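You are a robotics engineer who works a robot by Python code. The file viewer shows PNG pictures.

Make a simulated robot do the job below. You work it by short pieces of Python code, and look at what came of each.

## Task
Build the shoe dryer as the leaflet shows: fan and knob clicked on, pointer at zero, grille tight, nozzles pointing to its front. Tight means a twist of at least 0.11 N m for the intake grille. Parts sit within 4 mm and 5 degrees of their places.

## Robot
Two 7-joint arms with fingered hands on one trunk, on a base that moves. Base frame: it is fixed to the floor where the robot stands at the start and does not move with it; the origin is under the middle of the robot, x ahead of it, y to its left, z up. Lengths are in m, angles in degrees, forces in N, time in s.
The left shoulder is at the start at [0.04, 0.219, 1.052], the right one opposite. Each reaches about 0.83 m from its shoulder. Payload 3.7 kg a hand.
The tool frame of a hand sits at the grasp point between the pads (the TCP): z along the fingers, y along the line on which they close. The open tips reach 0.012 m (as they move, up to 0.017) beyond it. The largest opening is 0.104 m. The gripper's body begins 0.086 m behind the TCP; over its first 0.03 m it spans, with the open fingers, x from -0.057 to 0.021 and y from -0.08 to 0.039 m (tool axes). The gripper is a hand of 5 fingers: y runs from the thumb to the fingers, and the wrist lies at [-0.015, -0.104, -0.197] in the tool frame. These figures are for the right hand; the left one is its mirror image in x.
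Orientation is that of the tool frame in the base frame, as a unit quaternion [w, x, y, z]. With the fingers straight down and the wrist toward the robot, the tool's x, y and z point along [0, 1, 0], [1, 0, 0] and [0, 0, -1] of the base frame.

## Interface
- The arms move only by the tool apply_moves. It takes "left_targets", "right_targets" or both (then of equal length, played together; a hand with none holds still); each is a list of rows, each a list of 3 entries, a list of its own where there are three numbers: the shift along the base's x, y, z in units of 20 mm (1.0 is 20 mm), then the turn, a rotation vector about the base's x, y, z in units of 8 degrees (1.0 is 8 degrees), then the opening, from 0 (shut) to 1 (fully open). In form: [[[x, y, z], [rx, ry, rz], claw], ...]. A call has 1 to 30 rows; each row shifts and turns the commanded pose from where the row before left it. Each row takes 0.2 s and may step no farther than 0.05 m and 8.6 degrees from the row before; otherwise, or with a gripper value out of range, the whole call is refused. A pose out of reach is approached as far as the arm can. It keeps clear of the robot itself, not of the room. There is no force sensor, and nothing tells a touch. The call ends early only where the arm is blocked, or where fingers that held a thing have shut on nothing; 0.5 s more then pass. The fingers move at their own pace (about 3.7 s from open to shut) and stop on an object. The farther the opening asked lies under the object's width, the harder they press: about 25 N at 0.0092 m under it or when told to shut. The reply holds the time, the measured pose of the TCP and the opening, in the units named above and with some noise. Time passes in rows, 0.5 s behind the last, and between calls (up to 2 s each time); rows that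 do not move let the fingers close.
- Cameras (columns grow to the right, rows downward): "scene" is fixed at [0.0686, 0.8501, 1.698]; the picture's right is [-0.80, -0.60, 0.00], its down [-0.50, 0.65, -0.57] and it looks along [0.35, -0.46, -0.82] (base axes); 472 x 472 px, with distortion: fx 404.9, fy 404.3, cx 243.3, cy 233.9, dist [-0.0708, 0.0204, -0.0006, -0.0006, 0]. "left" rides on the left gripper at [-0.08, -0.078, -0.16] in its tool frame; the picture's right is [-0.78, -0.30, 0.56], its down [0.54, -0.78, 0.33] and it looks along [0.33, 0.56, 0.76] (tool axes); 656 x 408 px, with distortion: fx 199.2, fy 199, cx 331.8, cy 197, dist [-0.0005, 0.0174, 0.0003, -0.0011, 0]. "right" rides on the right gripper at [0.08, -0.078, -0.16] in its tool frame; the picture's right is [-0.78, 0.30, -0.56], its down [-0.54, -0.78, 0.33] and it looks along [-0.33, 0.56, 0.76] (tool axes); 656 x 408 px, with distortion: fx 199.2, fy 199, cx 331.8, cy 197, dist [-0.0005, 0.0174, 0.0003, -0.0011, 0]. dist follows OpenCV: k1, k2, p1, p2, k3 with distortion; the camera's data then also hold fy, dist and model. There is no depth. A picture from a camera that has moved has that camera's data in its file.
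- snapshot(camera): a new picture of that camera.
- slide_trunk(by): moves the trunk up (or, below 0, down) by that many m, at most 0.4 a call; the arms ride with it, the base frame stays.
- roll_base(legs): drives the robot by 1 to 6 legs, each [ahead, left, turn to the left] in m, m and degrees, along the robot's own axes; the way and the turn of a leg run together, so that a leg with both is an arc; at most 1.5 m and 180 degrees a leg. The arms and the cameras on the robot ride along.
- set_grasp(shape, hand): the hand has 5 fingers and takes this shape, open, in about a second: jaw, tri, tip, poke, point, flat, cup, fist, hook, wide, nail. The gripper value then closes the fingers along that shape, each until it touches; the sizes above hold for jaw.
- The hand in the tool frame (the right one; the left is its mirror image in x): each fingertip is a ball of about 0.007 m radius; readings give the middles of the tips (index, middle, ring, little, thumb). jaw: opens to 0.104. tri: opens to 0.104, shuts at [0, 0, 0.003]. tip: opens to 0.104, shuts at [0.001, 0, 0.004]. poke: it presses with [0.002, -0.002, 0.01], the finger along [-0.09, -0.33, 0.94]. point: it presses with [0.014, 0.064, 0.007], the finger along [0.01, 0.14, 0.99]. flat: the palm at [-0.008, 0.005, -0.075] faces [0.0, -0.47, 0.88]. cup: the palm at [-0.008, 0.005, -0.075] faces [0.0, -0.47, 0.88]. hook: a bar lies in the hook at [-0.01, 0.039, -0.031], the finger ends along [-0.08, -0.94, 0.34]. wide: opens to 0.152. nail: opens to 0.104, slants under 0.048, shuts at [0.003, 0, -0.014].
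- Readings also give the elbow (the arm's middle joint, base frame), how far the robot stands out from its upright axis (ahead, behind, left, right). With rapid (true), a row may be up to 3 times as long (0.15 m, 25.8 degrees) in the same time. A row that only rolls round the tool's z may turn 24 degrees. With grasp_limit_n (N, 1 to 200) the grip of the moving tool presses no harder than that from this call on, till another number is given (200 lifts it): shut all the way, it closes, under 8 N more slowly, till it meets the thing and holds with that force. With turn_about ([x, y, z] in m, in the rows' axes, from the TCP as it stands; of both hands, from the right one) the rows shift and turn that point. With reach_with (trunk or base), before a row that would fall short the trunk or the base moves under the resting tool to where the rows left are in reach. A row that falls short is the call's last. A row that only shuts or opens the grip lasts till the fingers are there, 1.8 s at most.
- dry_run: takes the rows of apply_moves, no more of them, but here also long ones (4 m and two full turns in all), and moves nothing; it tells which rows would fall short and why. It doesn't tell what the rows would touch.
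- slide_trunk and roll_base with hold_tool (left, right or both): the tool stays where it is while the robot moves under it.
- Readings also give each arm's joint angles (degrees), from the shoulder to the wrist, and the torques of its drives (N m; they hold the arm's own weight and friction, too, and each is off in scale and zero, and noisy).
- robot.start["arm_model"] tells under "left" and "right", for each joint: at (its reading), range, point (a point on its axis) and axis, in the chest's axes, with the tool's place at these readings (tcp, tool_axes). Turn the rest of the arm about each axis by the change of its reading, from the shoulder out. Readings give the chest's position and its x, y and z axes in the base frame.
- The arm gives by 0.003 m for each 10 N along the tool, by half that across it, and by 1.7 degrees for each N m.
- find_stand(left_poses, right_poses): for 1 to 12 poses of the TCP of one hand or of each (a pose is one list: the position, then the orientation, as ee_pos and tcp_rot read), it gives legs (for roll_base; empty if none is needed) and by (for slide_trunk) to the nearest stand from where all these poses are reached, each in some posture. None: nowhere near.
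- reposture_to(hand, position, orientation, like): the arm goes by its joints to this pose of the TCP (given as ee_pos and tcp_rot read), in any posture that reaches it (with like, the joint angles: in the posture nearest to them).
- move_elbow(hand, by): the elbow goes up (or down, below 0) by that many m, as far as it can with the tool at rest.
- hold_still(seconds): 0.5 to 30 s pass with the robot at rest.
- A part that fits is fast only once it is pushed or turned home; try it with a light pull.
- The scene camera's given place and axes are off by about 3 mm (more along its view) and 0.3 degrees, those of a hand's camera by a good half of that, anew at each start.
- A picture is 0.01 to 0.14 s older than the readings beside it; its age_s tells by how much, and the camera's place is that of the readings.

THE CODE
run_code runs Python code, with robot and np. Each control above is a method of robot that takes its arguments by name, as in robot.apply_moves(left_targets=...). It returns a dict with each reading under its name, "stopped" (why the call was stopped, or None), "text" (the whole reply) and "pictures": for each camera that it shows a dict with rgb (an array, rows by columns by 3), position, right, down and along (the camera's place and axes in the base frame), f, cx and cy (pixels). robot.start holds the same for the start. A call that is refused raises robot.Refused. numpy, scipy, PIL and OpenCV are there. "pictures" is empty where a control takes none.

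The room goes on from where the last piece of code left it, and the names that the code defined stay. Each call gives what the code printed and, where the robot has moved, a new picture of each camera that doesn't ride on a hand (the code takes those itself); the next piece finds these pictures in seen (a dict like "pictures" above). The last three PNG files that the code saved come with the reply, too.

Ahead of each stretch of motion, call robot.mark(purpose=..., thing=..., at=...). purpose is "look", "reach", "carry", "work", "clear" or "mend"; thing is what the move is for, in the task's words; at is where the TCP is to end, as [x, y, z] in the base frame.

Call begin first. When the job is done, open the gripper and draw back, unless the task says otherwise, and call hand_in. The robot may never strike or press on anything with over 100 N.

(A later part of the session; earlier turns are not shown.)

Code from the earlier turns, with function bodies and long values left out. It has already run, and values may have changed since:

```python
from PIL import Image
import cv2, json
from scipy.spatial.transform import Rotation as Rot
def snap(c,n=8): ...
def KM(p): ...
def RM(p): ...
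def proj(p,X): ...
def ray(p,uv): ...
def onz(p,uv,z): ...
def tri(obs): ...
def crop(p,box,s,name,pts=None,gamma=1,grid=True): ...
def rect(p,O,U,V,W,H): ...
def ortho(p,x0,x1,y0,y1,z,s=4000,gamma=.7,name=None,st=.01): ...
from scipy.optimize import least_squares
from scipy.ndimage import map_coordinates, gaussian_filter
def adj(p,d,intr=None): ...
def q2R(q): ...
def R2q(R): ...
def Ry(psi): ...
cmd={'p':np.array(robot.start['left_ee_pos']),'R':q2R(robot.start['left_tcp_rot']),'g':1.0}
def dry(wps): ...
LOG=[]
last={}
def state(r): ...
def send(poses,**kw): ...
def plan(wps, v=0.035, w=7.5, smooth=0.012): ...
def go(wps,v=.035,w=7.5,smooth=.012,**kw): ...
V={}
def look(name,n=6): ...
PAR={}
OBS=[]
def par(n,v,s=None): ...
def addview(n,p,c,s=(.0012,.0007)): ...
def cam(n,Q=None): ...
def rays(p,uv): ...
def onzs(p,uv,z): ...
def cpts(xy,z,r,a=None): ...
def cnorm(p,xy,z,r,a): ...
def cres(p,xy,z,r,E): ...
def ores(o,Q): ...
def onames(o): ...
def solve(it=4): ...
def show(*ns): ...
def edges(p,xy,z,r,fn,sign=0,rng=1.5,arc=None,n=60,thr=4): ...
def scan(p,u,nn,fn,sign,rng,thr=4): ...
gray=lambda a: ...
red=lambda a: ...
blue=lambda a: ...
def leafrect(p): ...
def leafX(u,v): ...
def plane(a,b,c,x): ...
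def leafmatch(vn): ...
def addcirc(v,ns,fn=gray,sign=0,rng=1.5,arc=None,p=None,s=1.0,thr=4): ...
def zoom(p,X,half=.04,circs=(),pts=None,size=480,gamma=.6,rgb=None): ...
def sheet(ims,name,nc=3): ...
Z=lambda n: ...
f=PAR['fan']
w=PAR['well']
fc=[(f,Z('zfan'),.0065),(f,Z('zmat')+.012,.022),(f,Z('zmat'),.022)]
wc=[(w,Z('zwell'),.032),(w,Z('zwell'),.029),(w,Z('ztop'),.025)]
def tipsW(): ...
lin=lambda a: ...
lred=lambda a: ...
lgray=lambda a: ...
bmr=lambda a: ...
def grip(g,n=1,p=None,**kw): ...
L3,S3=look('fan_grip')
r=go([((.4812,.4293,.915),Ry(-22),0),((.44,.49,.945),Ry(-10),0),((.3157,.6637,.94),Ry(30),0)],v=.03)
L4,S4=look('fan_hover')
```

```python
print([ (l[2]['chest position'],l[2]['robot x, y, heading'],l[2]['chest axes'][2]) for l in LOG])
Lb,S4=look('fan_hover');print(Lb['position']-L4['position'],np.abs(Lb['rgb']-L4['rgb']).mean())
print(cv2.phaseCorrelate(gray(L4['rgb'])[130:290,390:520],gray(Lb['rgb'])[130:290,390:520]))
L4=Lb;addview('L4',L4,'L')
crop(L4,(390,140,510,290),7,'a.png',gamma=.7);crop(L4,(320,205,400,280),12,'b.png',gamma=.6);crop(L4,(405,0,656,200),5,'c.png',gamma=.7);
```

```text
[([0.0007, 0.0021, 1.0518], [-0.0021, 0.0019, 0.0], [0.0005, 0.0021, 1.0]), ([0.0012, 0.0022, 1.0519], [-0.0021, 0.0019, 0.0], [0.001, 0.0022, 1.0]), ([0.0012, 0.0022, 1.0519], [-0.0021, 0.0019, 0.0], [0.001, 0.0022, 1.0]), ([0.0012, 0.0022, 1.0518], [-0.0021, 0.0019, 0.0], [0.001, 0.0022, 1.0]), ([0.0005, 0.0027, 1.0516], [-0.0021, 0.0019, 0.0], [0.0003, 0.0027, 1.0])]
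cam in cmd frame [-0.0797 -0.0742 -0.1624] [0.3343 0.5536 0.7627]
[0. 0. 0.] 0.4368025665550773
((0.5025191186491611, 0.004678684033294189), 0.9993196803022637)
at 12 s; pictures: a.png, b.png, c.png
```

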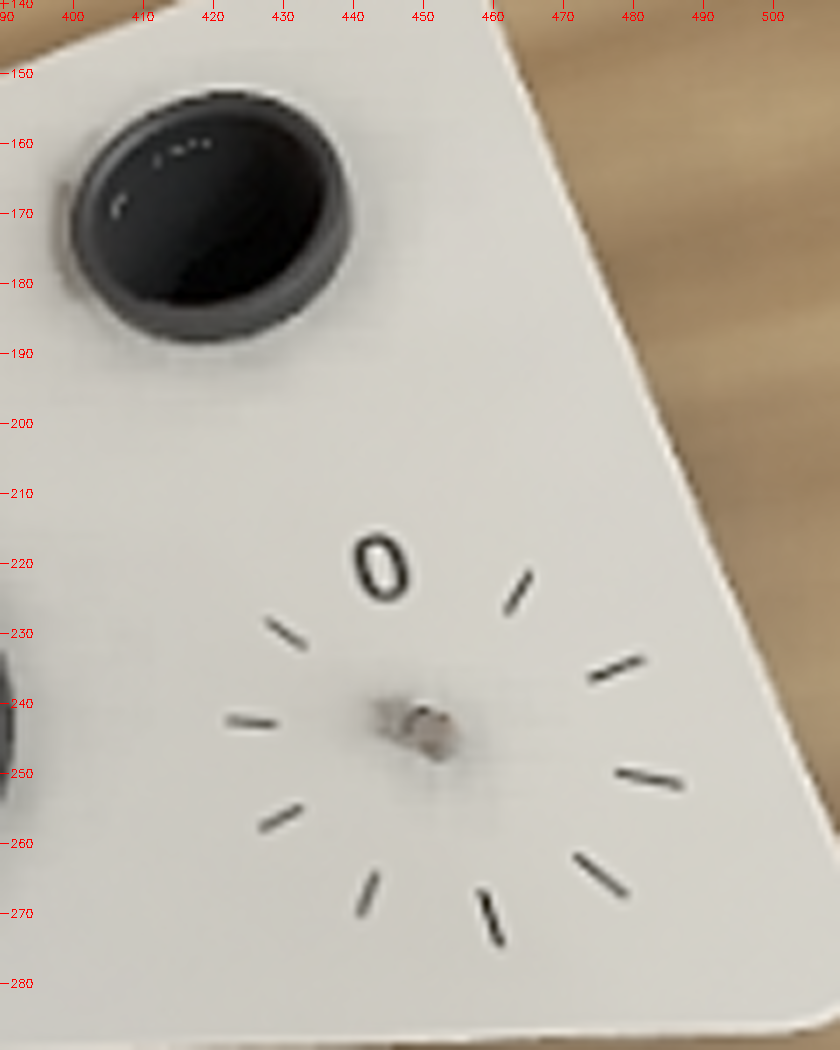

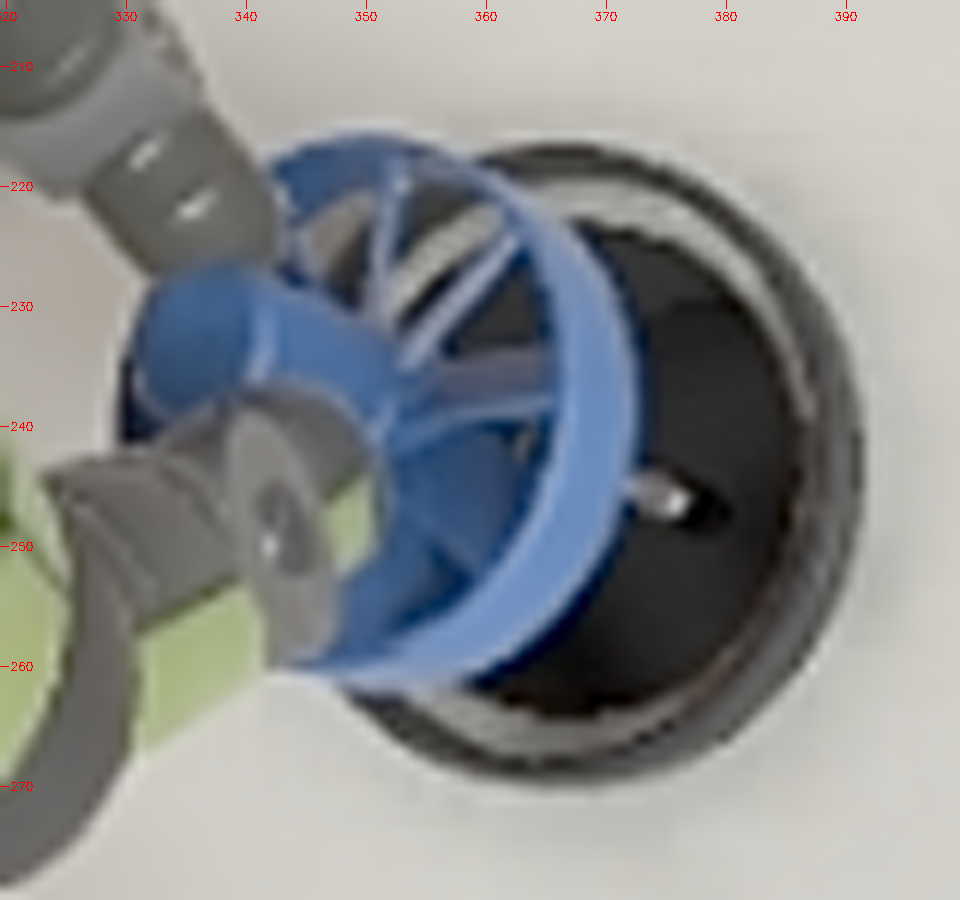

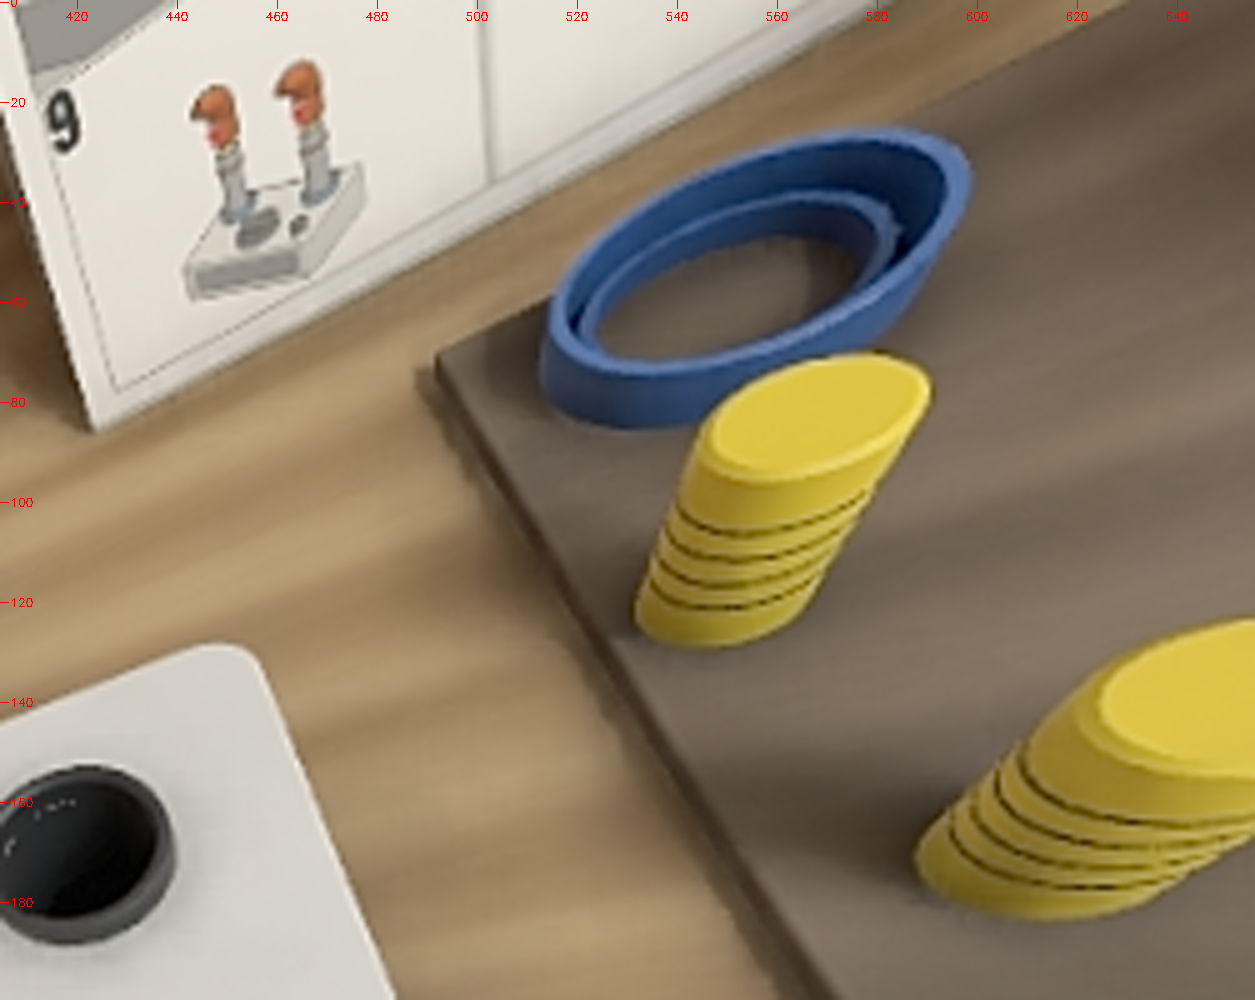

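```python
def blob(p,uv,rad,rgb=None,dark=True):
    im=lgray(p['rgb'] if rgb is None else rgb);uv=np.array(uv,float)
    for it in range(6):
        y,x=np.mgrid[-rad:rad+.01:.25,-rad:rad+.01:.25];v=map_coordinates(im,[y+uv[1],x+uv[0]],order=1);m=np.hypot(x,y)<=rad
        d=(np.median(v[m])-v)*(1 if dark else -1);d=np.maximum(d-.2*d[m].max(),0)*m;uv+=np.array([(d*x).sum(),(d*y).sum()])/d.sum()
    return uv
tk=[(443.7,220.5),(463.5,224),(477.7,235.2),(482.3,250.7),(475.3,264.5),(459.6,270.6),(442,267.2),(429.7,256.5),(425.4,242.6),(430.3,230)]
OBS[:]=[o for o in OBS if o[2][0] not in('tick','tick2','tick3','zero','well','sockL','y1','y2','kshaft')]
for i,uv in enumerate(tk):
    uv=blob(L4,uv,7.5);n='d%d'%i;par(n,onzs(cam('L4'),uv,Z('ztop'))[0,:2]);OBS.append(('pt','L4',(n,'ztop'),uv,.2))
    for v,rad in [('S',3),('L0',4.5)]:
        u0=proj(cam(v),np.r_[PAR[n]-[.0025,0],Z('ztop')])[0];u=blob(cam(v),u0,rad);OBS.append(('pt',v,(n,'ztop'),u,.3))
def sil(c,xy,zlo,zhi,r,n=72):
    a=np.linspace(0,2*np.pi,n,endpoint=False);N=np.c_[np.cos(a),np.sin(a)];near=np.sum((c['position'][:2]-(xy+r*N))*N,1)>0
    return [(zlo,a[near]),(zhi,a[~near])]
def inarc(nn,arc):
    if arc is None: return np.ones(len(nn),bool)
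    an=np.degrees(np.arctan2(-nn[:,1],nn[:,0]));k=np.zeros(len(nn),bool)
    for a0,a1 in np.atleast_2d(arc): k|=((an-a0)%360)<=((a1-a0)%360)
    return k
def addcyl(v,xy,zlo,zhi,rn,fn,sign,rng=2,arc=None,p=None,s=1.,thr=4):
    c=cam(v)
    if p is not None: c['rgb']=p['rgb']
    for zn,(z,a) in zip((zlo,zhi),sil(c,PAR[xy],Z(zlo),Z(zhi),Z(rn))):
        ns=(xy,zn,rn);OBS[:]=[o for o in OBS if not(o[0]=='circ' and o[1]==v and o[2]==ns)]
        if len(a)==0: continue
        u,nn=cnorm(c,PAR[xy],z,Z(rn),a);k=inarc(nn,arc);E=scan(c,u[k],nn[k],fn,sign,rng,thr)
        if len(E)>2:
            OBS.append(('circ',v,ns,E,s));r=cres(c,PAR[xy],z,Z(rn),E)
            if VERB: print(v,ns,len(E),'mean %.2f sd %.2f'%(r.mean(),r.std()))
VERB=False
OBS.append(('pt','L4',('BL',),np.array((423.3,86)),.5));OBS.append(('pt','L4',('mat1','zmat'),np.array((492,70.5)),.6))
leafmatch('L4');solve(2)
par('sockR',onzs(cam('L4'),(419.5,169),Z('zsock'))[0,:2]);par('rsock',.0205);par('rcol',.0318);par('rwell',.024);par('ry',.0125)
ylw=lambda a:lin(a[...,1])-lin(a[...,2])
for it in range(3):
    VERB=it==2;g=3 if it==0 else 1.5
    for v in ['S','L1','L4']: addcyl(v,'sockR','ztop','zsock','rsock',lgray,1,g)
    for v in ['S','L0']: addcyl(v,'sockL','ztop','zsock','rsock',lgray,1,g)
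    for v,arc in [('S',None),('L0',None),('L4',(-120,95))]: addcyl(v,'well','ztop','zwell','rcol',lgray,1,1.5,arc)
    for v in ['S','L0','L4','R0']: addcyl(v,'y1','zmat','zy','ry',ylw,-1,g)
    for v in ['S','L0','L1','L2','L4']: addcyl(v,'y2','zmat','zy','ry',ylw,-1,g)
    if it:
        for v,arc in [('S',(-30,220)),('L0',(90,270)),('L4',[(-110,-70),(30,80)])]: addcirc(v,('well','ztop','rwell'),lgray,1,1.2,arc)
    solve(2)
show('mS','mL','iL','vL0','vL1','vL2','vL4','fan','zfan','zmat','well','ztop','zwell','rcol','rwell','sockL','sockR','zsock','rsock','y1','y2','zy','ry')
D=np.array([PAR['d%d'%i] for i in range(10)]);c=least_squares(lambda x:np.hypot(*(D[1:]-x[:2]).T)-x[2],[.32,.57,.02]).x;print(c,np.degrees(np.arctan2(*(D-c[:2]).T[::-1])))
```

```text
L4 leaf [25]
cost 68.3 obs 213
cost 144.4 obs 247
S ('well', 'ztop', 'rwell') 42 mean 0.41 sd 0.17
L0 ('well', 'ztop', 'rwell') 30 mean 0.14 sd 0.26
L4 ('well', 'ztop', 'rwell') 9 mean 1.02 sd 0.32
cost 119.8 obs 250
S ('sockR', 'ztop', 'rsock') 35 mean 0.02 sd 0.12
S ('sockR', 'zsock', 'rsock') 37 mean -0.00 sd 0.12
L1 ('sockR', 'ztop', 'rsock') 34 mean -0.02 sd 0.12
L1 ('sockR', 'zsock', 'rsock') 38 mean 0.01 sd 0.17
L4 ('sockR', 'ztop', 'rsock') 32 mean 0.05 sd 0.11
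L4 ('sockR', 'zsock', 'rsock') 40 mean -0.05 sd 0.10
S ('sockL', 'ztop', 'rsock') 34 mean 0.04 sd 0.08
S ('sockL', 'zsock', 'rsock') 38 mean 0.06 sd 0.10
L0 ('sockL', 'ztop', 'rsock') 35 mean 0.01 sd 0.09
L0 ('sockL', 'zsock', 'rsock') 37 mean -0.03 sd 0.12
S ('well', 'ztop', 'rcol') 34 mean 0.11 sd 0.13
S ('well', 'zwell', 'rcol') 35 mean -0.04 sd 0.11
L0 ('well', 'ztop', 'rcol') 34 mean 0.01 sd 0.09
L0 ('well', 'zwell', 'rcol') 38 mean 0.02 sd 0.14
L4 ('well', 'ztop', 'rcol') 29 mean -0.06 sd 0.08
L4 ('well', 'zwell', 'rcol') 11 mean -0.02 sd 0.11
S ('y1', 'zmat', 'ry') 36 mean -0.04 sd 0.13
S ('y1', 'zy', 'ry') 36 mean -0.12 sd 0.12
L0 ('y1', 'zmat', 'ry') 34 mean -0.17 sd 0.35
L0 ('y1', 'zy', 'ry') 37 mean 0.08 sd 0.09
L4 ('y1', 'zmat', 'ry') 28 mean 0.07 sd 0.33
L4 ('y1', 'zy', 'ry') 38 mean 0.00 sd 0.37
R0 ('y1', 'zmat', 'ry') 35 mean -0.21 sd 0.21
R0 ('y1', 'zy', 'ry') 24 mean -0.13 sd 0.20
S ('y2', 'zmat', 'ry') 28 mean 0.02 sd 0.17
S ('y2', 'zy', 'ry') 37 mean -0.01 sd 0.08
L0 ('y2', 'zmat', 'ry') 32 mean -0.07 sd 0.10
L0 ('y2', 'zy', 'ry') 38 mean 0.06 sd 0.11
L1 ('y2', 'zmat', 'ry') 29 mean -0.05 sd 0.33
L1 ('y2', 'zy', 'ry') 39 mean 0.05 sd 0.26
L2 ('y2', 'zmat', 'ry') 30 mean 0.03 sd 0.22
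L2 ('y2', 'zy', 'ry') 39 mean -0.13 sd 0.46
L4 ('y2', 'zmat', 'ry') 24 mean 0.19 sd 0.32
L4 ('y2', 'zy', 'ry') 11 mean -0.21 sd 0.49
S ('well', 'ztop', 'rwell') 42 mean 0.02 sd 0.13
L0 ('well', 'ztop', 'rwell') 31 mean -0.18 sd 0.18
L4 ('well', 'ztop', 'rwell') 14 mean 0.41 sd 0.28
cost 118.0 obs 250
mS [-1.1 -2.9 -1.1 -1.   0.5 -3.2] +- [2.4 2.6 2.  1.8 1.9 3.7]
mL [ 0.9  0.4 -3.  -1.4  0.7  0.3] +- [1.7 1.5 1.7 1.3 1.1 1.8]
iL [  -4.1 -445.7 -450.7   -2.4    0.5] +- [  2.3 368.4 305.9   1.7   0.7]
vL0 [ 1.4  0.5  0.  -0.5  0.3  0.7] +- [0.9 0.9 0.7 0.5 0.5 0.6]
vL1 [-1.4  0.7 -0.2  0.5 -0.8  0. ] +- [0.9 0.9 0.7 0.4 0.5 0.4]
vL2 [-0.1 -0.9 -0.3  0.1 -0.  -0.3] +- [0.9 0.9 0.8 0.5 0.6 0.5]
vL4 [ 0.2 -0.3 -0.  -0.3  0.6 -0.3] +- [1.  1.1 1.  0.6 0.6 0.5]
fan [481.9 430. ] +- [1.5 1.2]
zfan [842.4] +- [2.4]
zmat [812.] +- [2.2]
well [317.1 664.8] +- [1.2 1.4]
ztop [877.8] +- [2.1]
zwell [884.7] +- [2.2]
rcol [31.4] +- [0.2]
rwell [24.9] +- [0.2]
sockL [369.3 755.7] +- [1.3 1.7]
sockR [401.7 603.3] +- [1.3 1.3]
zsock [887.2] +- [2.1]
rsock [20.8] +- [0.1]
y1 [479.6 479. ] +- [1.4 1.2]
y2 [407.8 450.8] +- [1.2 1.1]
zy [866.2] +- [2.1]
ry [12.4] +- [0.1]
[0.3199 0.5757 0.0231] [  12.6906  -27.8634  -63.2068  -98.2942 -133.0872 -167.8222  156.8574  122.1119   87.5248   51.9815]
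at 12 s; pictures: none, as the robot has not moved
```

```python
par('rfan',.0228);par('zfanr',Z('zmat')+.011);par('rhub',.0063)
lbmr=lambda a:lin(a[...,2])-lin(a[...,0])
for it in range(2):
    VERB=it==1
    for v,arc in [('L0',None),('R0',None),('L1',None),('L2',(-70,200))]: addcyl(v,'fan','zmat','zfanr','rfan',bmr,-1,1.5,arc)
    solve(2)
show('fan','rfan','zfanr','zmat','zfan','well','ztop','zwell')
def inobj(c,x):
    R=Rot.from_rotvec([x[3],x[4],0]);q=dict(c);q['position']=R.inv().apply(c['position']-x[:3])
    for k in('right','down','along'): q[k]=R.inv().apply(c[k])
    return q
def sideres(c,r,E):
    d=rays(c,E);h=np.hypot(d[:,0],d[:,1]);P_=c['position'];dist=abs(P_[0]*d[:,1]-P_[1]*d[:,0])/h
    t=-(P_[:2]@d[:,:2].T)/h**2;return (dist-r)/(t*(d@c['along']))*c['f']
def sidepts(c,z0,z1,r,side,n=20):
    P_=c['position'];a=np.arctan2(P_[1],P_[0])+side*np.arccos(r/np.hypot(*P_[:2]));zs=np.linspace(z0,z1,n)
    X=np.c_[np.full(n,r*np.cos(a)),np.full(n,r*np.sin(a)),zs];u=proj(c,X);t=proj(c,X+[0,0,1e-4])-u;nn=np.c_[-t[:,1],t[:,0]];nn/=np.linalg.norm(nn,axis=1)[:,None]
    nn*=np.sign(np.sum(nn*(proj(c,X*[1.01,1.01,1])-u),1))[:,None];return u,nn
def fitbody(x0,sig,feats,rngs=(3,2,1.2),pts=()):
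    # feats: (cam,kind,z,r,fn,sign,arc); kind 'c' whole circle,'near','far'; or 'side' with z=(z0,z1), arc=+-1
    x0=np.array(x0,float);x=x0.copy();sig=np.array(sig)
    for g in rngs:
        Es=[]
        for c,kind,z,r,fn,sign,arc in feats:
            q=inobj(c,x)
            if kind=='side': u,nn=sidepts(q,z[0],z[1],r,arc)
            else:
                sl=sil(q,np.zeros(2),z,z,r);a={'near':sl[0][1],'far':sl[1][1],'c':np.r_[sl[0][1],sl[1][1]]}[kind]
                u,nn=cnorm(q,(0,0),z,r,a);k=inarc(nn,arc);u,nn=u[k],nn[k]
            Es.append(scan(c,u,nn,fn,sign,g,2))
        def parts(x): return [np.zeros(0) if len(E)==0 else (sideres(inobj(F[0],x),F[3],E) if F[1]=='side' else cres(inobj(F[0],x),(0,0),F[2],F[3],E)) for F,E in zip(feats,Es)]
        def rs(y):
            x=x0+y*sig;return np.concatenate([y]+[a/.5 for a in parts(x)]+[(proj(inobj(c,x),X)[0]-uv)/.25 for c,X,uv in pts])
        s=least_squares(rs,(x-x0)/sig,loss='soft_l1');x=x0+s.x*sig
    sd=np.sqrt(np.diag(np.linalg.inv(s.jac.T@s.jac)))*sig
    print('body',np.round(x[:3]*1000,1),'tilt',np.round(np.degrees(x[3:]),1),'sd',np.round(sd[:3]*1000,1),np.round(np.degrees(sd[3:]),1),[(len(a),round(float(a.mean()),2),round(float(a.std()),2)) for a in parts(x) if len(a)])
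    return x
c4=cam('L4');cs=cam('S');cs['rgb']=S4['rgb'];hf=Z('zfan')-Z('zmat');hr=Z('zfanr')-Z('zmat');rf=Z('rfan')
dz=cam('L4')['position'][2]-cam('L3')['position'][2]
x0=[.3157,.6637,Z('zmat')+dz,0,0];print(x0)
F=[(c4,'near',0,rf,bmr,-1,(-100,60)),(c4,'far',hr,rf,bmr,-1,[(70,110),(160,185)]),(cs,'near',0,rf,bmr,-1,(-130,-10))]
xf=fitbody(x0,[.004,.004,.0007,.03,.03],F,pts=[(c4,(0,0,hf),np.array((336.5,233)))])
cc=[((0,0),0,rf),((0,0),hr,rf),((0,0),hf,.0063)]
sheet([zoom(inobj(c,xf),np.zeros(3),.04,cc,size=600) for c in (c4,cs)],'a.png',2)
print('to well',(PAR['well']-xf[:2])*1000)
print(tri([(cam('S'),(202.3,345)),(c4,(372.6,245.3))]))
```

```text
cost 132.1 obs 258
L0 ('fan', 'zmat', 'rfan') 33 mean -0.12 sd 0.19
L0 ('fan', 'zfanr', 'rfan') 39 mean -0.06 sd 0.24
R0 ('fan', 'zmat', 'rfan') 34 mean -0.12 sd 0.34
R0 ('fan', 'zfanr', 'rfan') 38 mean -0.01 sd 0.20
L1 ('fan', 'zmat', 'rfan') 31 mean -0.02 sd 0.13
L1 ('fan', 'zfanr', 'rfan') 41 mean 0.17 sd 0.13
L2 ('fan', 'zmat', 'rfan') 26 mean 0.03 sd 0.19
L2 ('fan', 'zfanr', 'rfan') 30 mean 0.02 sd 0.13
cost 131.7 obs 258
fan [482.5 430.2] +- [1.4 1.2]
rfan [23.2] +- [0.2]
zfanr [822.6] +- [2.3]
zmat [812.1] +- [2.2]
zfan [841.7] +- [2.2]
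well [317.  664.8] +- [1.2 1.4]
ztop [877.8] +- [2.1]
zwell [884.7] +- [2.2]
[0.3157, 0.6637, np.float64(0.9131668436507822), 0, 0]
body [315.3 664.  913.6] tilt [-3.   2.3] sd [0.2 0.2 0.4] [0.8 1. ] [(31, -0.14, 0.34), (13, 0.07, 0.35), (24, 0.15, 0.32)]
to well [1.7154 0.8428]
(array([0.3169, 0.665 , 0.8577]), [array([-0., -0.]), array([0., 0.])])
at 12 s; pictures: a.png
```

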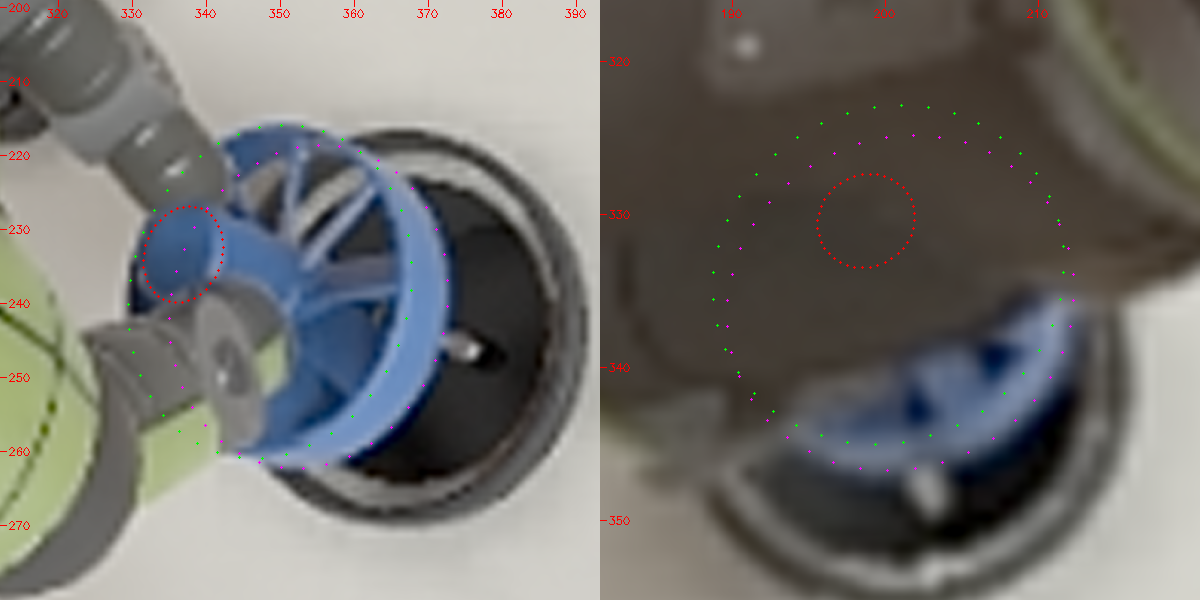

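```python
held={}
def sethold(x,k=1.):
    held['p']=cmd['R'].inv().apply(x[:3]-cmd['p']);held['a']=cmd['R'].inv().apply(Rot.from_rotvec([x[3]*k,x[4]*k,0]).apply([0,0,1]))
def place(X,psi):
    R=Ry(psi);a=R.apply(held['a']);ax=np.cross(a,[0,0,1]);R=Rot.from_rotvec(ax/max(np.linalg.norm(ax),1e-9)*np.arccos(min(a[2],1)))*R
    return np.array(X)-R.apply(held['p']),R
def heldnow():
    a=cmd['R'].apply(held['a']);return np.r_[cmd['p']+cmd['R'].apply(held['p']),-a[1],a[0]]
sethold(xf,.75);w=PAR['well'].copy()
r=go([(*place(np.r_[w,.895],30),0),(*place(np.r_[w,.868],30),0)],v=.009,smooth=.003)
def look2(n):
    L,S=look(n);addview(n,L,'L');cs=cam('S');cs['rgb']=S['rgb'];return cam(n),cs
c5,cs=look2('L5');print(r['left_fingertips'])
def dial(v,idx=range(10)):
    c=cam(v);got=[]
    OBS[:]=[o for o in OBS if not(o[1]==v and o[0]=='pt' and o[2][0] in['d%d'%i for i in range(10)])]
    for i in idx:
        X=np.r_[PAR['d%d'%i],Z('ztop')];u0=proj(c,X)[0];rad=np.linalg.norm(proj(c,cpts(X,X[2],.005))-u0,axis=1).max()+1
        if not(rad<u0[0]<655-rad and rad<u0[1]<407-rad): continue
        u=blob(c,u0,rad);got.append((i,u,u-u0))
    med=np.median([g[2] for g in got],0);n=0
    for i,u,d in got:
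        if np.linalg.norm(d-med)<1: OBS.append(('pt',v,('d%d'%i,'ztop'),u,.2));n+=1
    print(v,'dial',n,med)
dial('L5');VERB=False
addcyl('L5','sockR','ztop','zsock','rsock',lgray,1,3);addcyl('L5','well','ztop','zwell','rcol',lgray,1,3,(-80,80));addcyl('L5','y1','zmat','zy','ry',ylw,-1,3);solve(2)
show('vL5','mL','well','ztop');c5=cam('L5')
crop(c5,(0,0,656,408),2,'a.png',gamma=.8)
sheet([zoom(inobj(c,heldnow()),np.zeros(3),.045,cc,size=600) for c in (c5,cs)],'b.png',2)
```

```text
t 14.1 stop None cmd [0.3166 0.6635 0.8944] err mm [-0.  -0.4  0.7] rot err [ 0.11  0.07 -0.06] w 0.0133
  q [-12.3, 58.8, 59.0, 97.5, 51.9, -92.3, 2.0] tq [3.44, 15.3, 4.03, 3.21, -0.04, 0.7, 0.09]
cam in cmd frame [-0.0796 -0.0766 -0.1608] [0.3354 0.5572 0.7597]
[[-0.0012, 0.0118, 0.0024], [0.0087, -0.0016, -0.0576], [0.025, -0.0045, -0.0655], [0.0373, -0.0059, -0.0703], [-0.0005, -0.0116, 0.0021]]
L5 dial 10 [0.954  1.8151]
cost 148.4 obs 274
vL5 [-0.1  0.   0.  -0.4 -0.7 -0. ] +- [1.1 1.  0.9 0.5 0.5 0.5]
mL [ 1.1 -0.1 -2.5 -1.2  0.3  0.6] +- [1.6 1.5 1.6 1.2 1.  1.7]
well [317.1 664.5] +- [1.1 1.3]
ztop [877.2] +- [2.1]
at 14 s; pictures: scene, a.png, b.png
```

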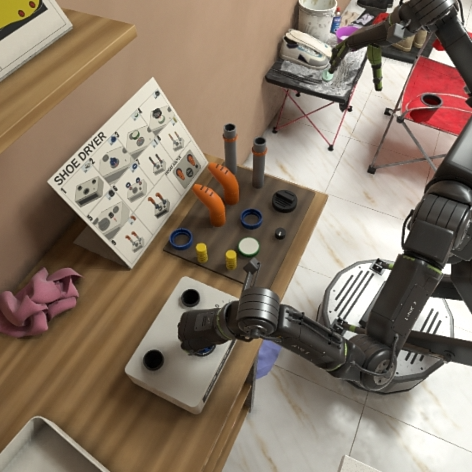

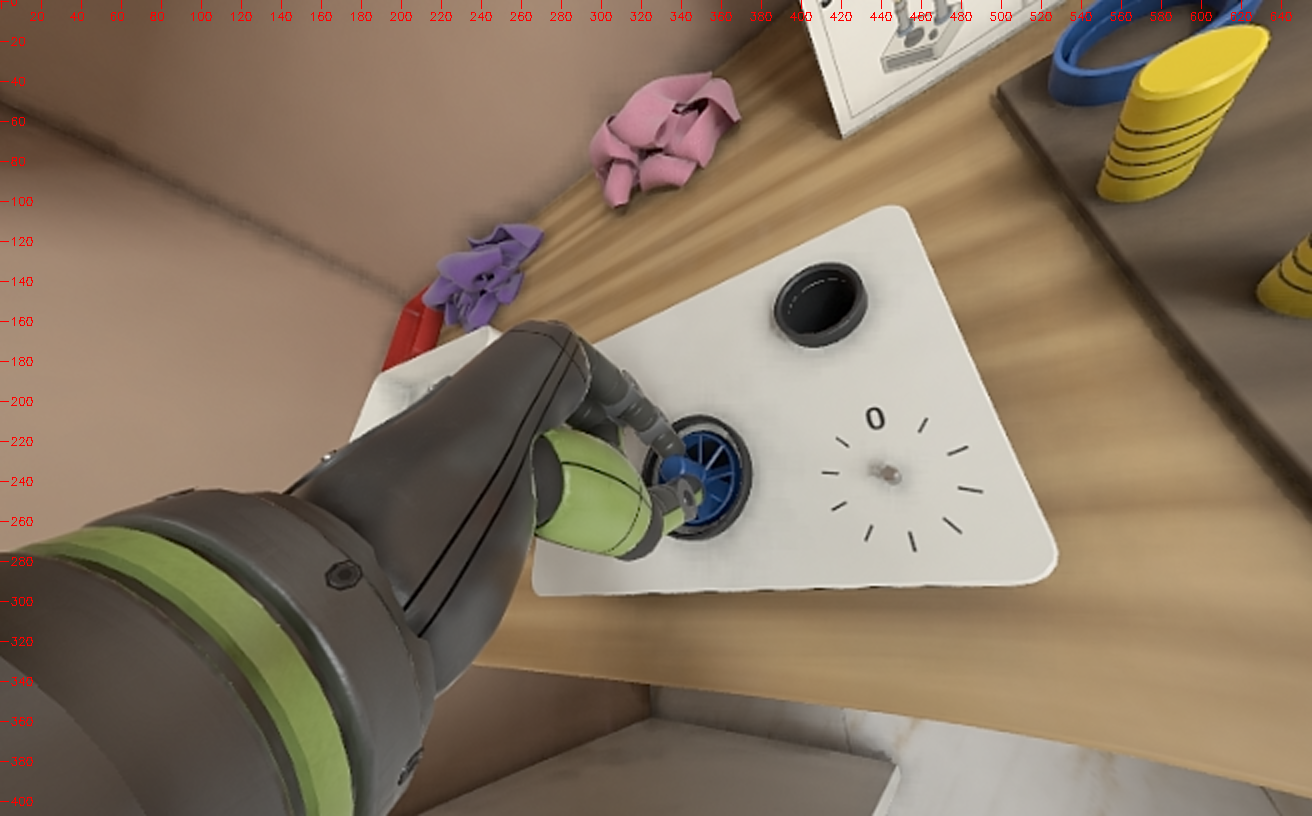

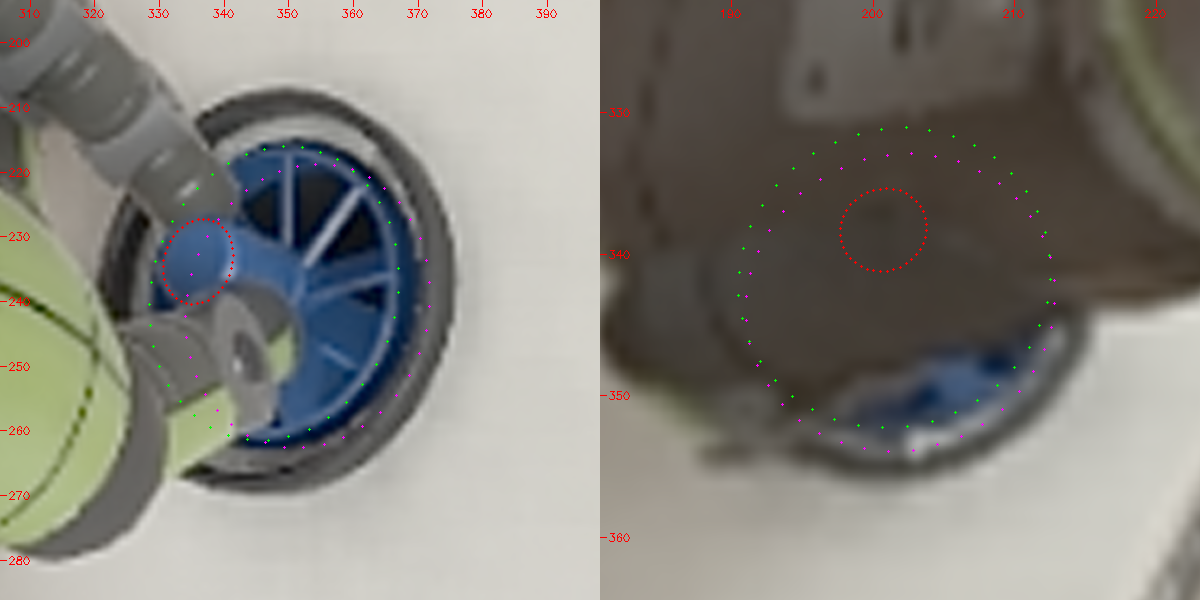

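```python
def carry(x,ca,cb):
    p=cb['position']+(RM(ca)@(x[:3]-ca['position']))@RM(cb);a=(RM(ca)@Rot.from_rotvec([x[3],x[4],0]).apply([0,0,1]))@RM(cb);return np.r_[p,-a[1],a[0]]
x5=carry(xf,c4,c5);print(x5,np.degrees(x5[3:]))
Image.fromarray(np.hstack([crop(p,(320,210,378,268),8,None,gamma=.6) for p in (L3,L4,c5)])).save('a.png')
```

```text
[ 0.3175  0.6645  0.8669 -0.0093  0.0067] [-0.5356  0.3827]
at 14 s; pictures: a.png
```

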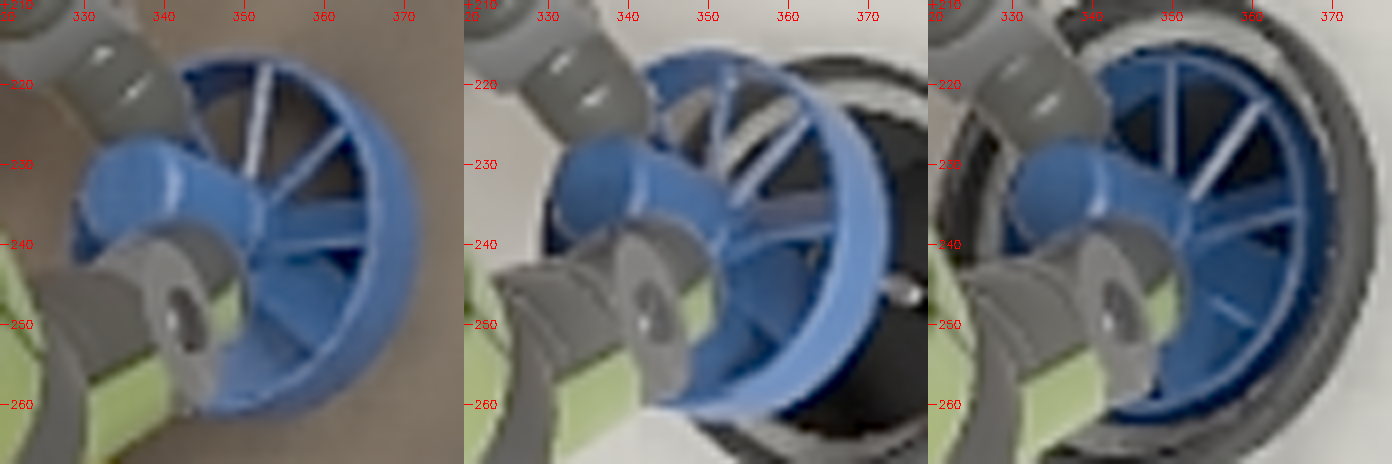

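```python
AM=robot.start['arm_model']['left']
def fk(q,r=None):
    r=r or last;R=Rot.identity();t=np.zeros(3);A=[];Pp=[]
    for a,p,q0,qi in zip(AM['axis'],AM['point'],AM['at'],q):
        a=R.apply(a);p=R.apply(p)+t;A.append(a);Pp.append(p);Ri=Rot.from_rotvec(a*np.radians(qi-q0));R=Ri*R;t=Ri.apply(t-p)+p
    C=np.array(r['chest axes']);c=np.array(r['chest position'])
    return (R.apply(AM['tcp'])+t)@C+c,np.array(A)@C,np.array(Pp)@C+c
def force(r,r0):
    X,A,Pp=fk(r['left_joint angles'],r);J=np.c_[np.cross(A,X-Pp),A];dt=np.array(r['left_joint torques'])-r0['left_joint torques']
    s=np.array([.6,.6,.35,.3,.08,.08,.05]);pr=np.array([4,4,30,.1,.1,.2])
    f=np.linalg.lstsq(np.r_[J/s[:,None],np.diag(1/pr)],np.r_[-dt/s,np.zeros(6)],rcond=None)[0]
    print('  force on hand',np.round(f[:3],1),'Nm',np.round(f[3:],2));return f
print(fk(last['left_joint angles'])[0],last['left_ee_pos'])
base=dict(last)
def down(d,step=.004,g=None,dxy=(0,0),**kw):
    n=int(np.ceil(abs(d)/step-1e-9));p=cmd['p'].copy()
    return send([(p+np.r_[dxy,-d]*(i+1)/n,cmd['R'],cmd['g'] if g is None else g) for i in range(n)],**kw)
r=down(.014,dxy=(-.0003,0));force(r,base)
c6,cs=look2('L6');print(r['left_fingertips'])
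Image.fromarray(np.hstack([crop(p,(315,200,385,275),8,None,gamma=.6) for p in (c5,c6)])).save('a.png')
```

```text
[0.3168 0.6618 0.898 ] [0.3166, 0.6631, 0.8951]
t 15.4 stop None cmd [0.3163 0.6635 0.8804] err mm [-0.  -0.9  0.2] rot err [0.01 0.13 0.  ] w 0.0135
  q [-12.8, 56.9, 58.6, 97.9, 51.1, -91.0, 1.4] tq [3.32, 14.72, 3.57, 3.51, -0.12, 0.79, 0.18]
  force on hand [-0.9 -0.1  0.8] Nm [-0.05 -0.01 -0.12]
cam in cmd frame [-0.0797 -0.0763 -0.1613] [0.3348 0.5544 0.7619]
[[-0.0014, 0.0121, 0.0026], [0.0087, -0.0016, -0.0576], [0.025, -0.0045, -0.0655], [0.0373, -0.0059, -0.0703], [-0.0005, -0.0116, 0.0021]]
at 15 s; pictures: scene, a.png
```

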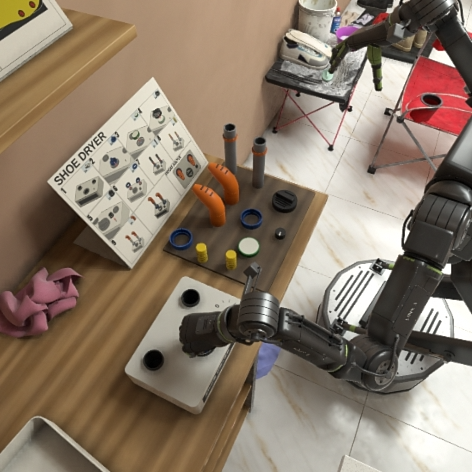

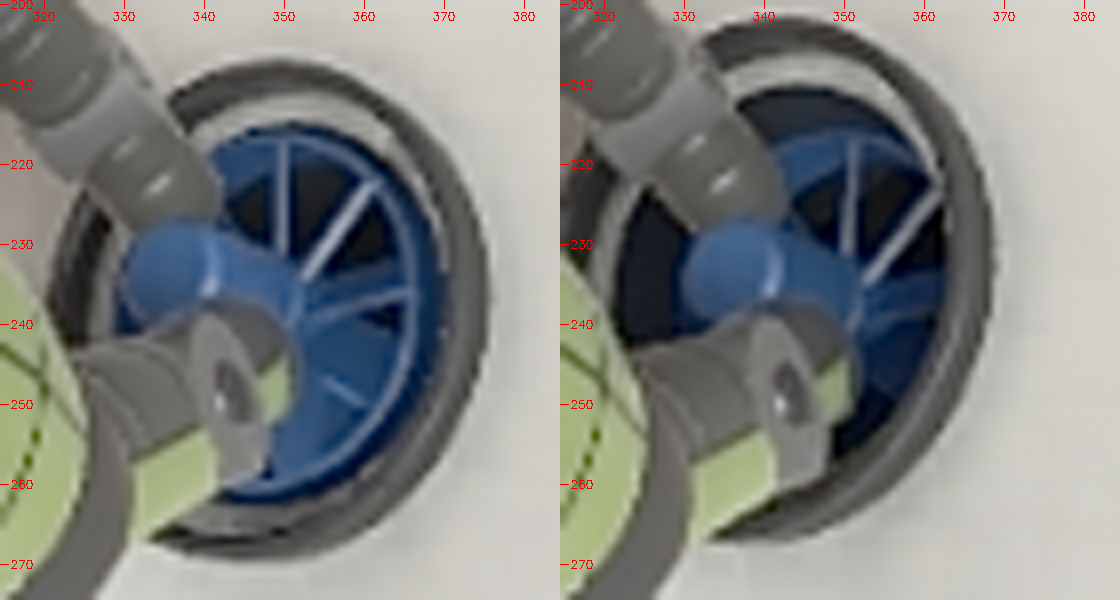

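```python
robot.mark(purpose='work',thing='fan',at=[.3163,.6638,.870])
base=dict(last)
r=down(.006,.003,dxy=(0,.0003),grasp_limit_n=18);force(r,base)
c7,cs=look2('L7');print(r['left_fingertips'])
Image.fromarray(np.hstack([crop(p,(305,190,385,275),8,None,gamma=.6) for p in (c6,c7)])).save('a.png')
```

```text
t 16.6 stop None cmd [0.3163 0.6638 0.8744] err mm [ 0.2 -0.6  0.1] rot err [ 0.05 -0.03  0.1 ] w 0.0119
  q [-12.9, 56.2, 58.5, 97.8, 50.8, -90.3, 1.0] tq [3.11, 14.69, 4.14, 2.66, -0.31, 0.68, 0.01]
  force on hand [ 1.2 -1.4  0.3] Nm [0.06 0.03 0.16]
cam in cmd frame [-0.0793 -0.0754 -0.1613] [0.3346 0.5554 0.7612]
[[-0.0007, 0.0108, 0.0029], [0.0076, -0.002, -0.058], [0.025, -0.0045, -0.0655], [0.0373, -0.0059, -0.0703], [-0.0002, -0.011, 0.0027]]
at 17 s; pictures: scene, a.png
```

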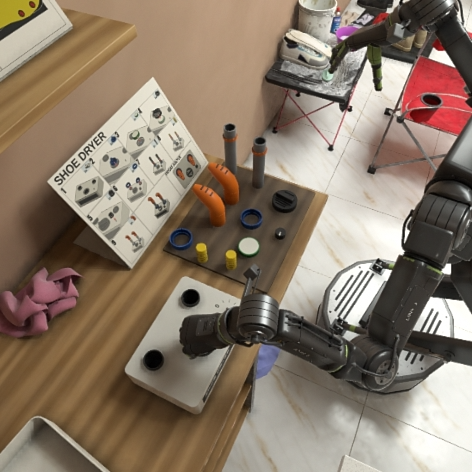

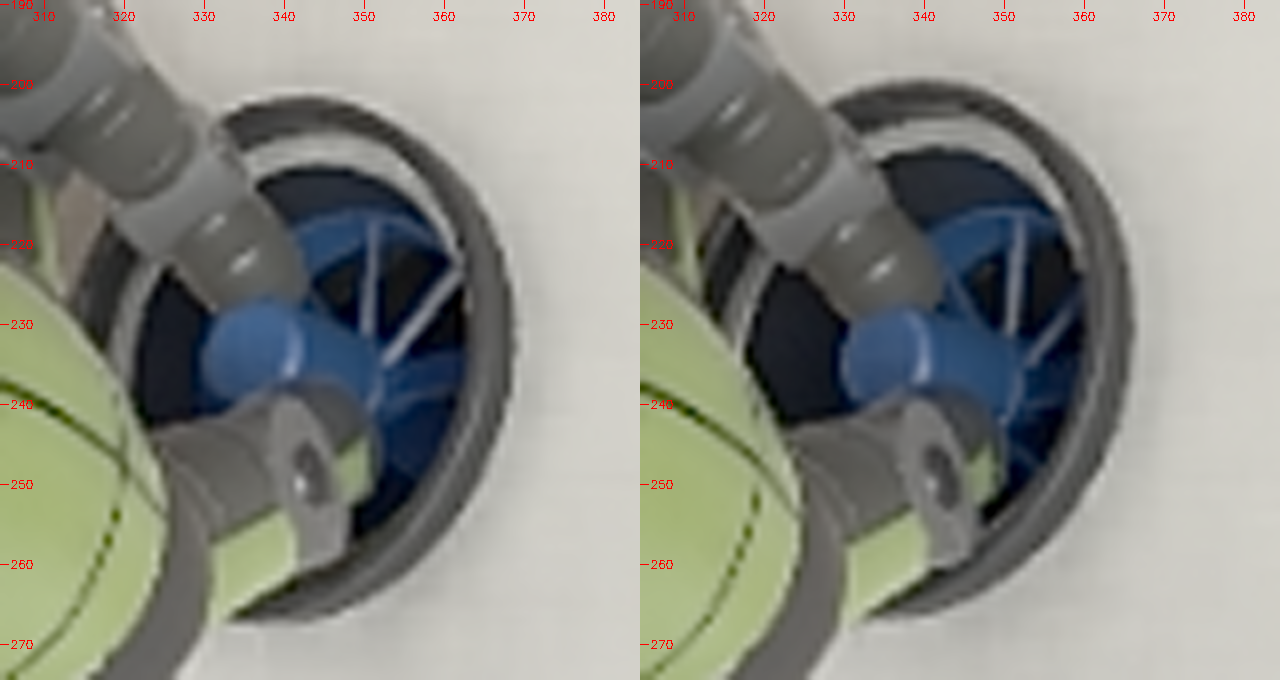

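```python
r=down(.005,.0025);force(r,base)
c8,cs=look2('L8');print(r['left_fingertips'])
Image.fromarray(np.hstack([crop(p,(305,190,385,275),8,None,gamma=.6) for p in (c7,c8)])).save('a.png')
```

```text
t 17.2 stop None cmd [0.3163 0.6638 0.8694] err mm [-1.1 -1.1  1.9] rot err [ 0.15 -0.08 -0.  ] w 0.0119
  q [-13.0, 55.7, 58.3, 97.9, 50.6, -89.8, 0.9] tq [2.14, 13.36, 3.08, 2.56, -0.53, 0.4, 0.03]
  force on hand [ 1.1 -1.5  3.1] Nm [-0.02 -0.    0.05]
cam in cmd frame [-0.0811 -0.077  -0.1629] [0.3333 0.5559 0.7615]
[[-0.0007, 0.0108, 0.0029], [0.0084, -0.0023, -0.0573], [0.025, -0.0045, -0.0655], [0.0373, -0.0059, -0.0703], [-0.0002, -0.011, 0.0027]]
at 17 s; pictures: scene, a.png
```

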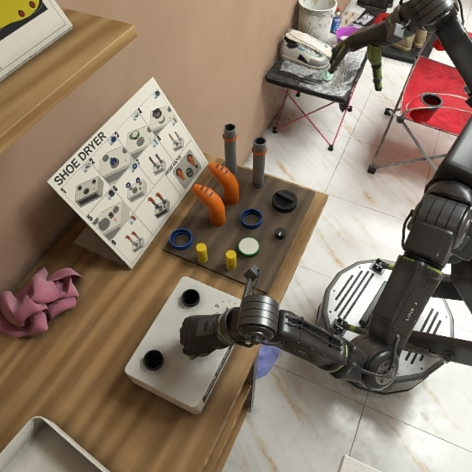

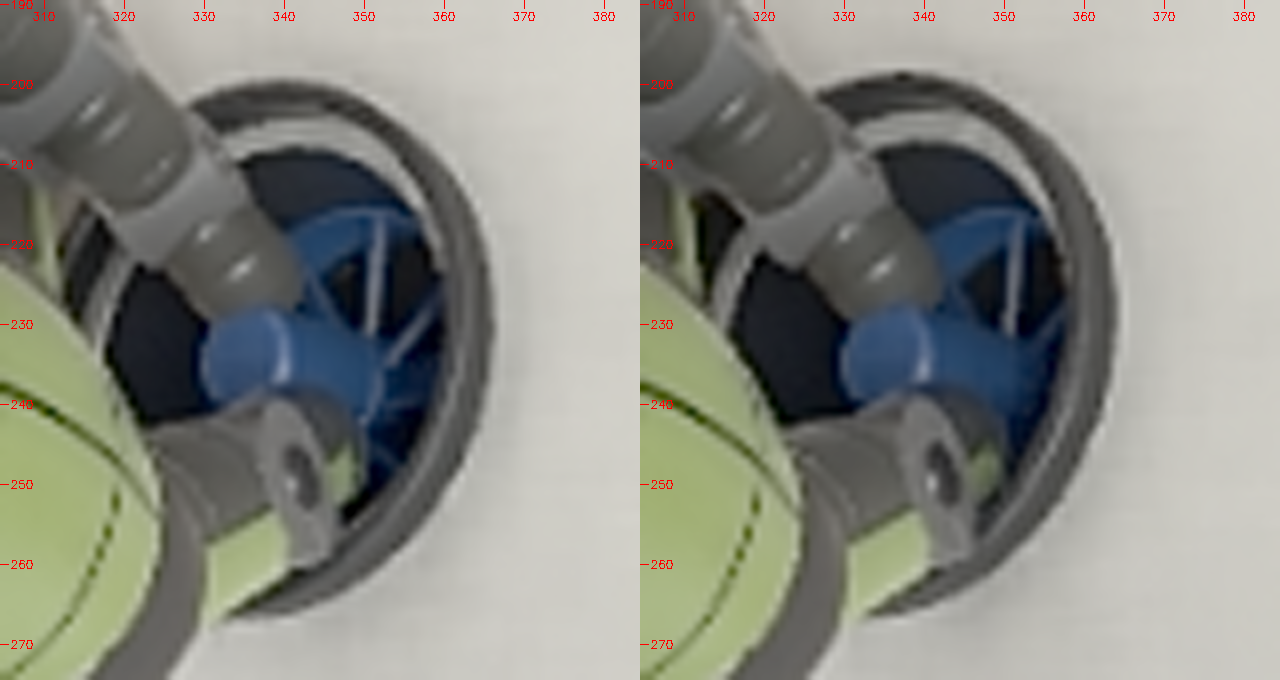

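```python
r=down(.004,.002);force(r,base)
c9,cs=look2('L9');print(r['left_fingertips'])
Image.fromarray(np.hstack([crop(p,(305,190,385,275),8,None,gamma=.6) for p in (c8,c9)])).save('a.png')
for v in ['L6','L7','L8','L9']:
    dial(v);addcyl(v,'sockR','ztop','zsock','rsock',lgray,1,3);addcyl(v,'well','ztop','zwell','rcol',lgray,1,3,(-80,80));addcyl(v,'y1','zmat','zy','ry',ylw,-1,3)
solve(2)
for v in ['L5','L6','L7','L8','L9']: print(v,carry(xf,cam('L4'),cam(v)),V[v]['cp'])
```

```text
t 17.8 stop None cmd [0.3163 0.6638 0.8654] err mm [ 0.7 -1.6  4.3] rot err [ 0.15 -0.08 -0.  ] w 0.0115
  q [-13.0, 55.6, 58.1, 97.8, 50.5, -89.5, 0.8] tq [1.19, 11.53, 2.14, 1.19, -0.6, -0.19, -0.09]
  force on hand [ 1.9 -1.9  7.4] Nm [0.02 0.01 0.14]
cam in cmd frame [-0.081  -0.0774 -0.1661] [0.3354 0.5563 0.7603]
[[-0.0007, 0.0108, 0.0029], [0.0084, -0.0023, -0.0573], [0.025, -0.0045, -0.0655], [0.0373, -0.0059, -0.0703], [-0.0002, -0.011, 0.0027]]
L6 dial 10 [ 0.6297 -0.0084]
L7 dial 10 [-0.4481 -1.37  ]
L8 dial 10 [ 3.3215 -0.5299]
L9 dial 9 [2.8525 0.9579]
cost 220.8 obs 337
L5 [ 0.3175  0.6647  0.8675 -0.0087  0.0066] [0.3166 0.6635 0.8944]
L6 [ 0.3163  0.6644  0.8535 -0.0112  0.0089] [0.3163 0.6635 0.8804]
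L7 [ 0.3162  0.665   0.8474 -0.0112  0.0078] [0.3163 0.6638 0.8744]
L8 [ 0.3166  0.6646  0.8439 -0.0112  0.0067] [0.3163 0.6638 0.8694]
L9 [ 0.317   0.6645  0.8429 -0.0094  0.0065] [0.3163 0.6638 0.8654]
at 18 s; pictures: scene, a.png
```

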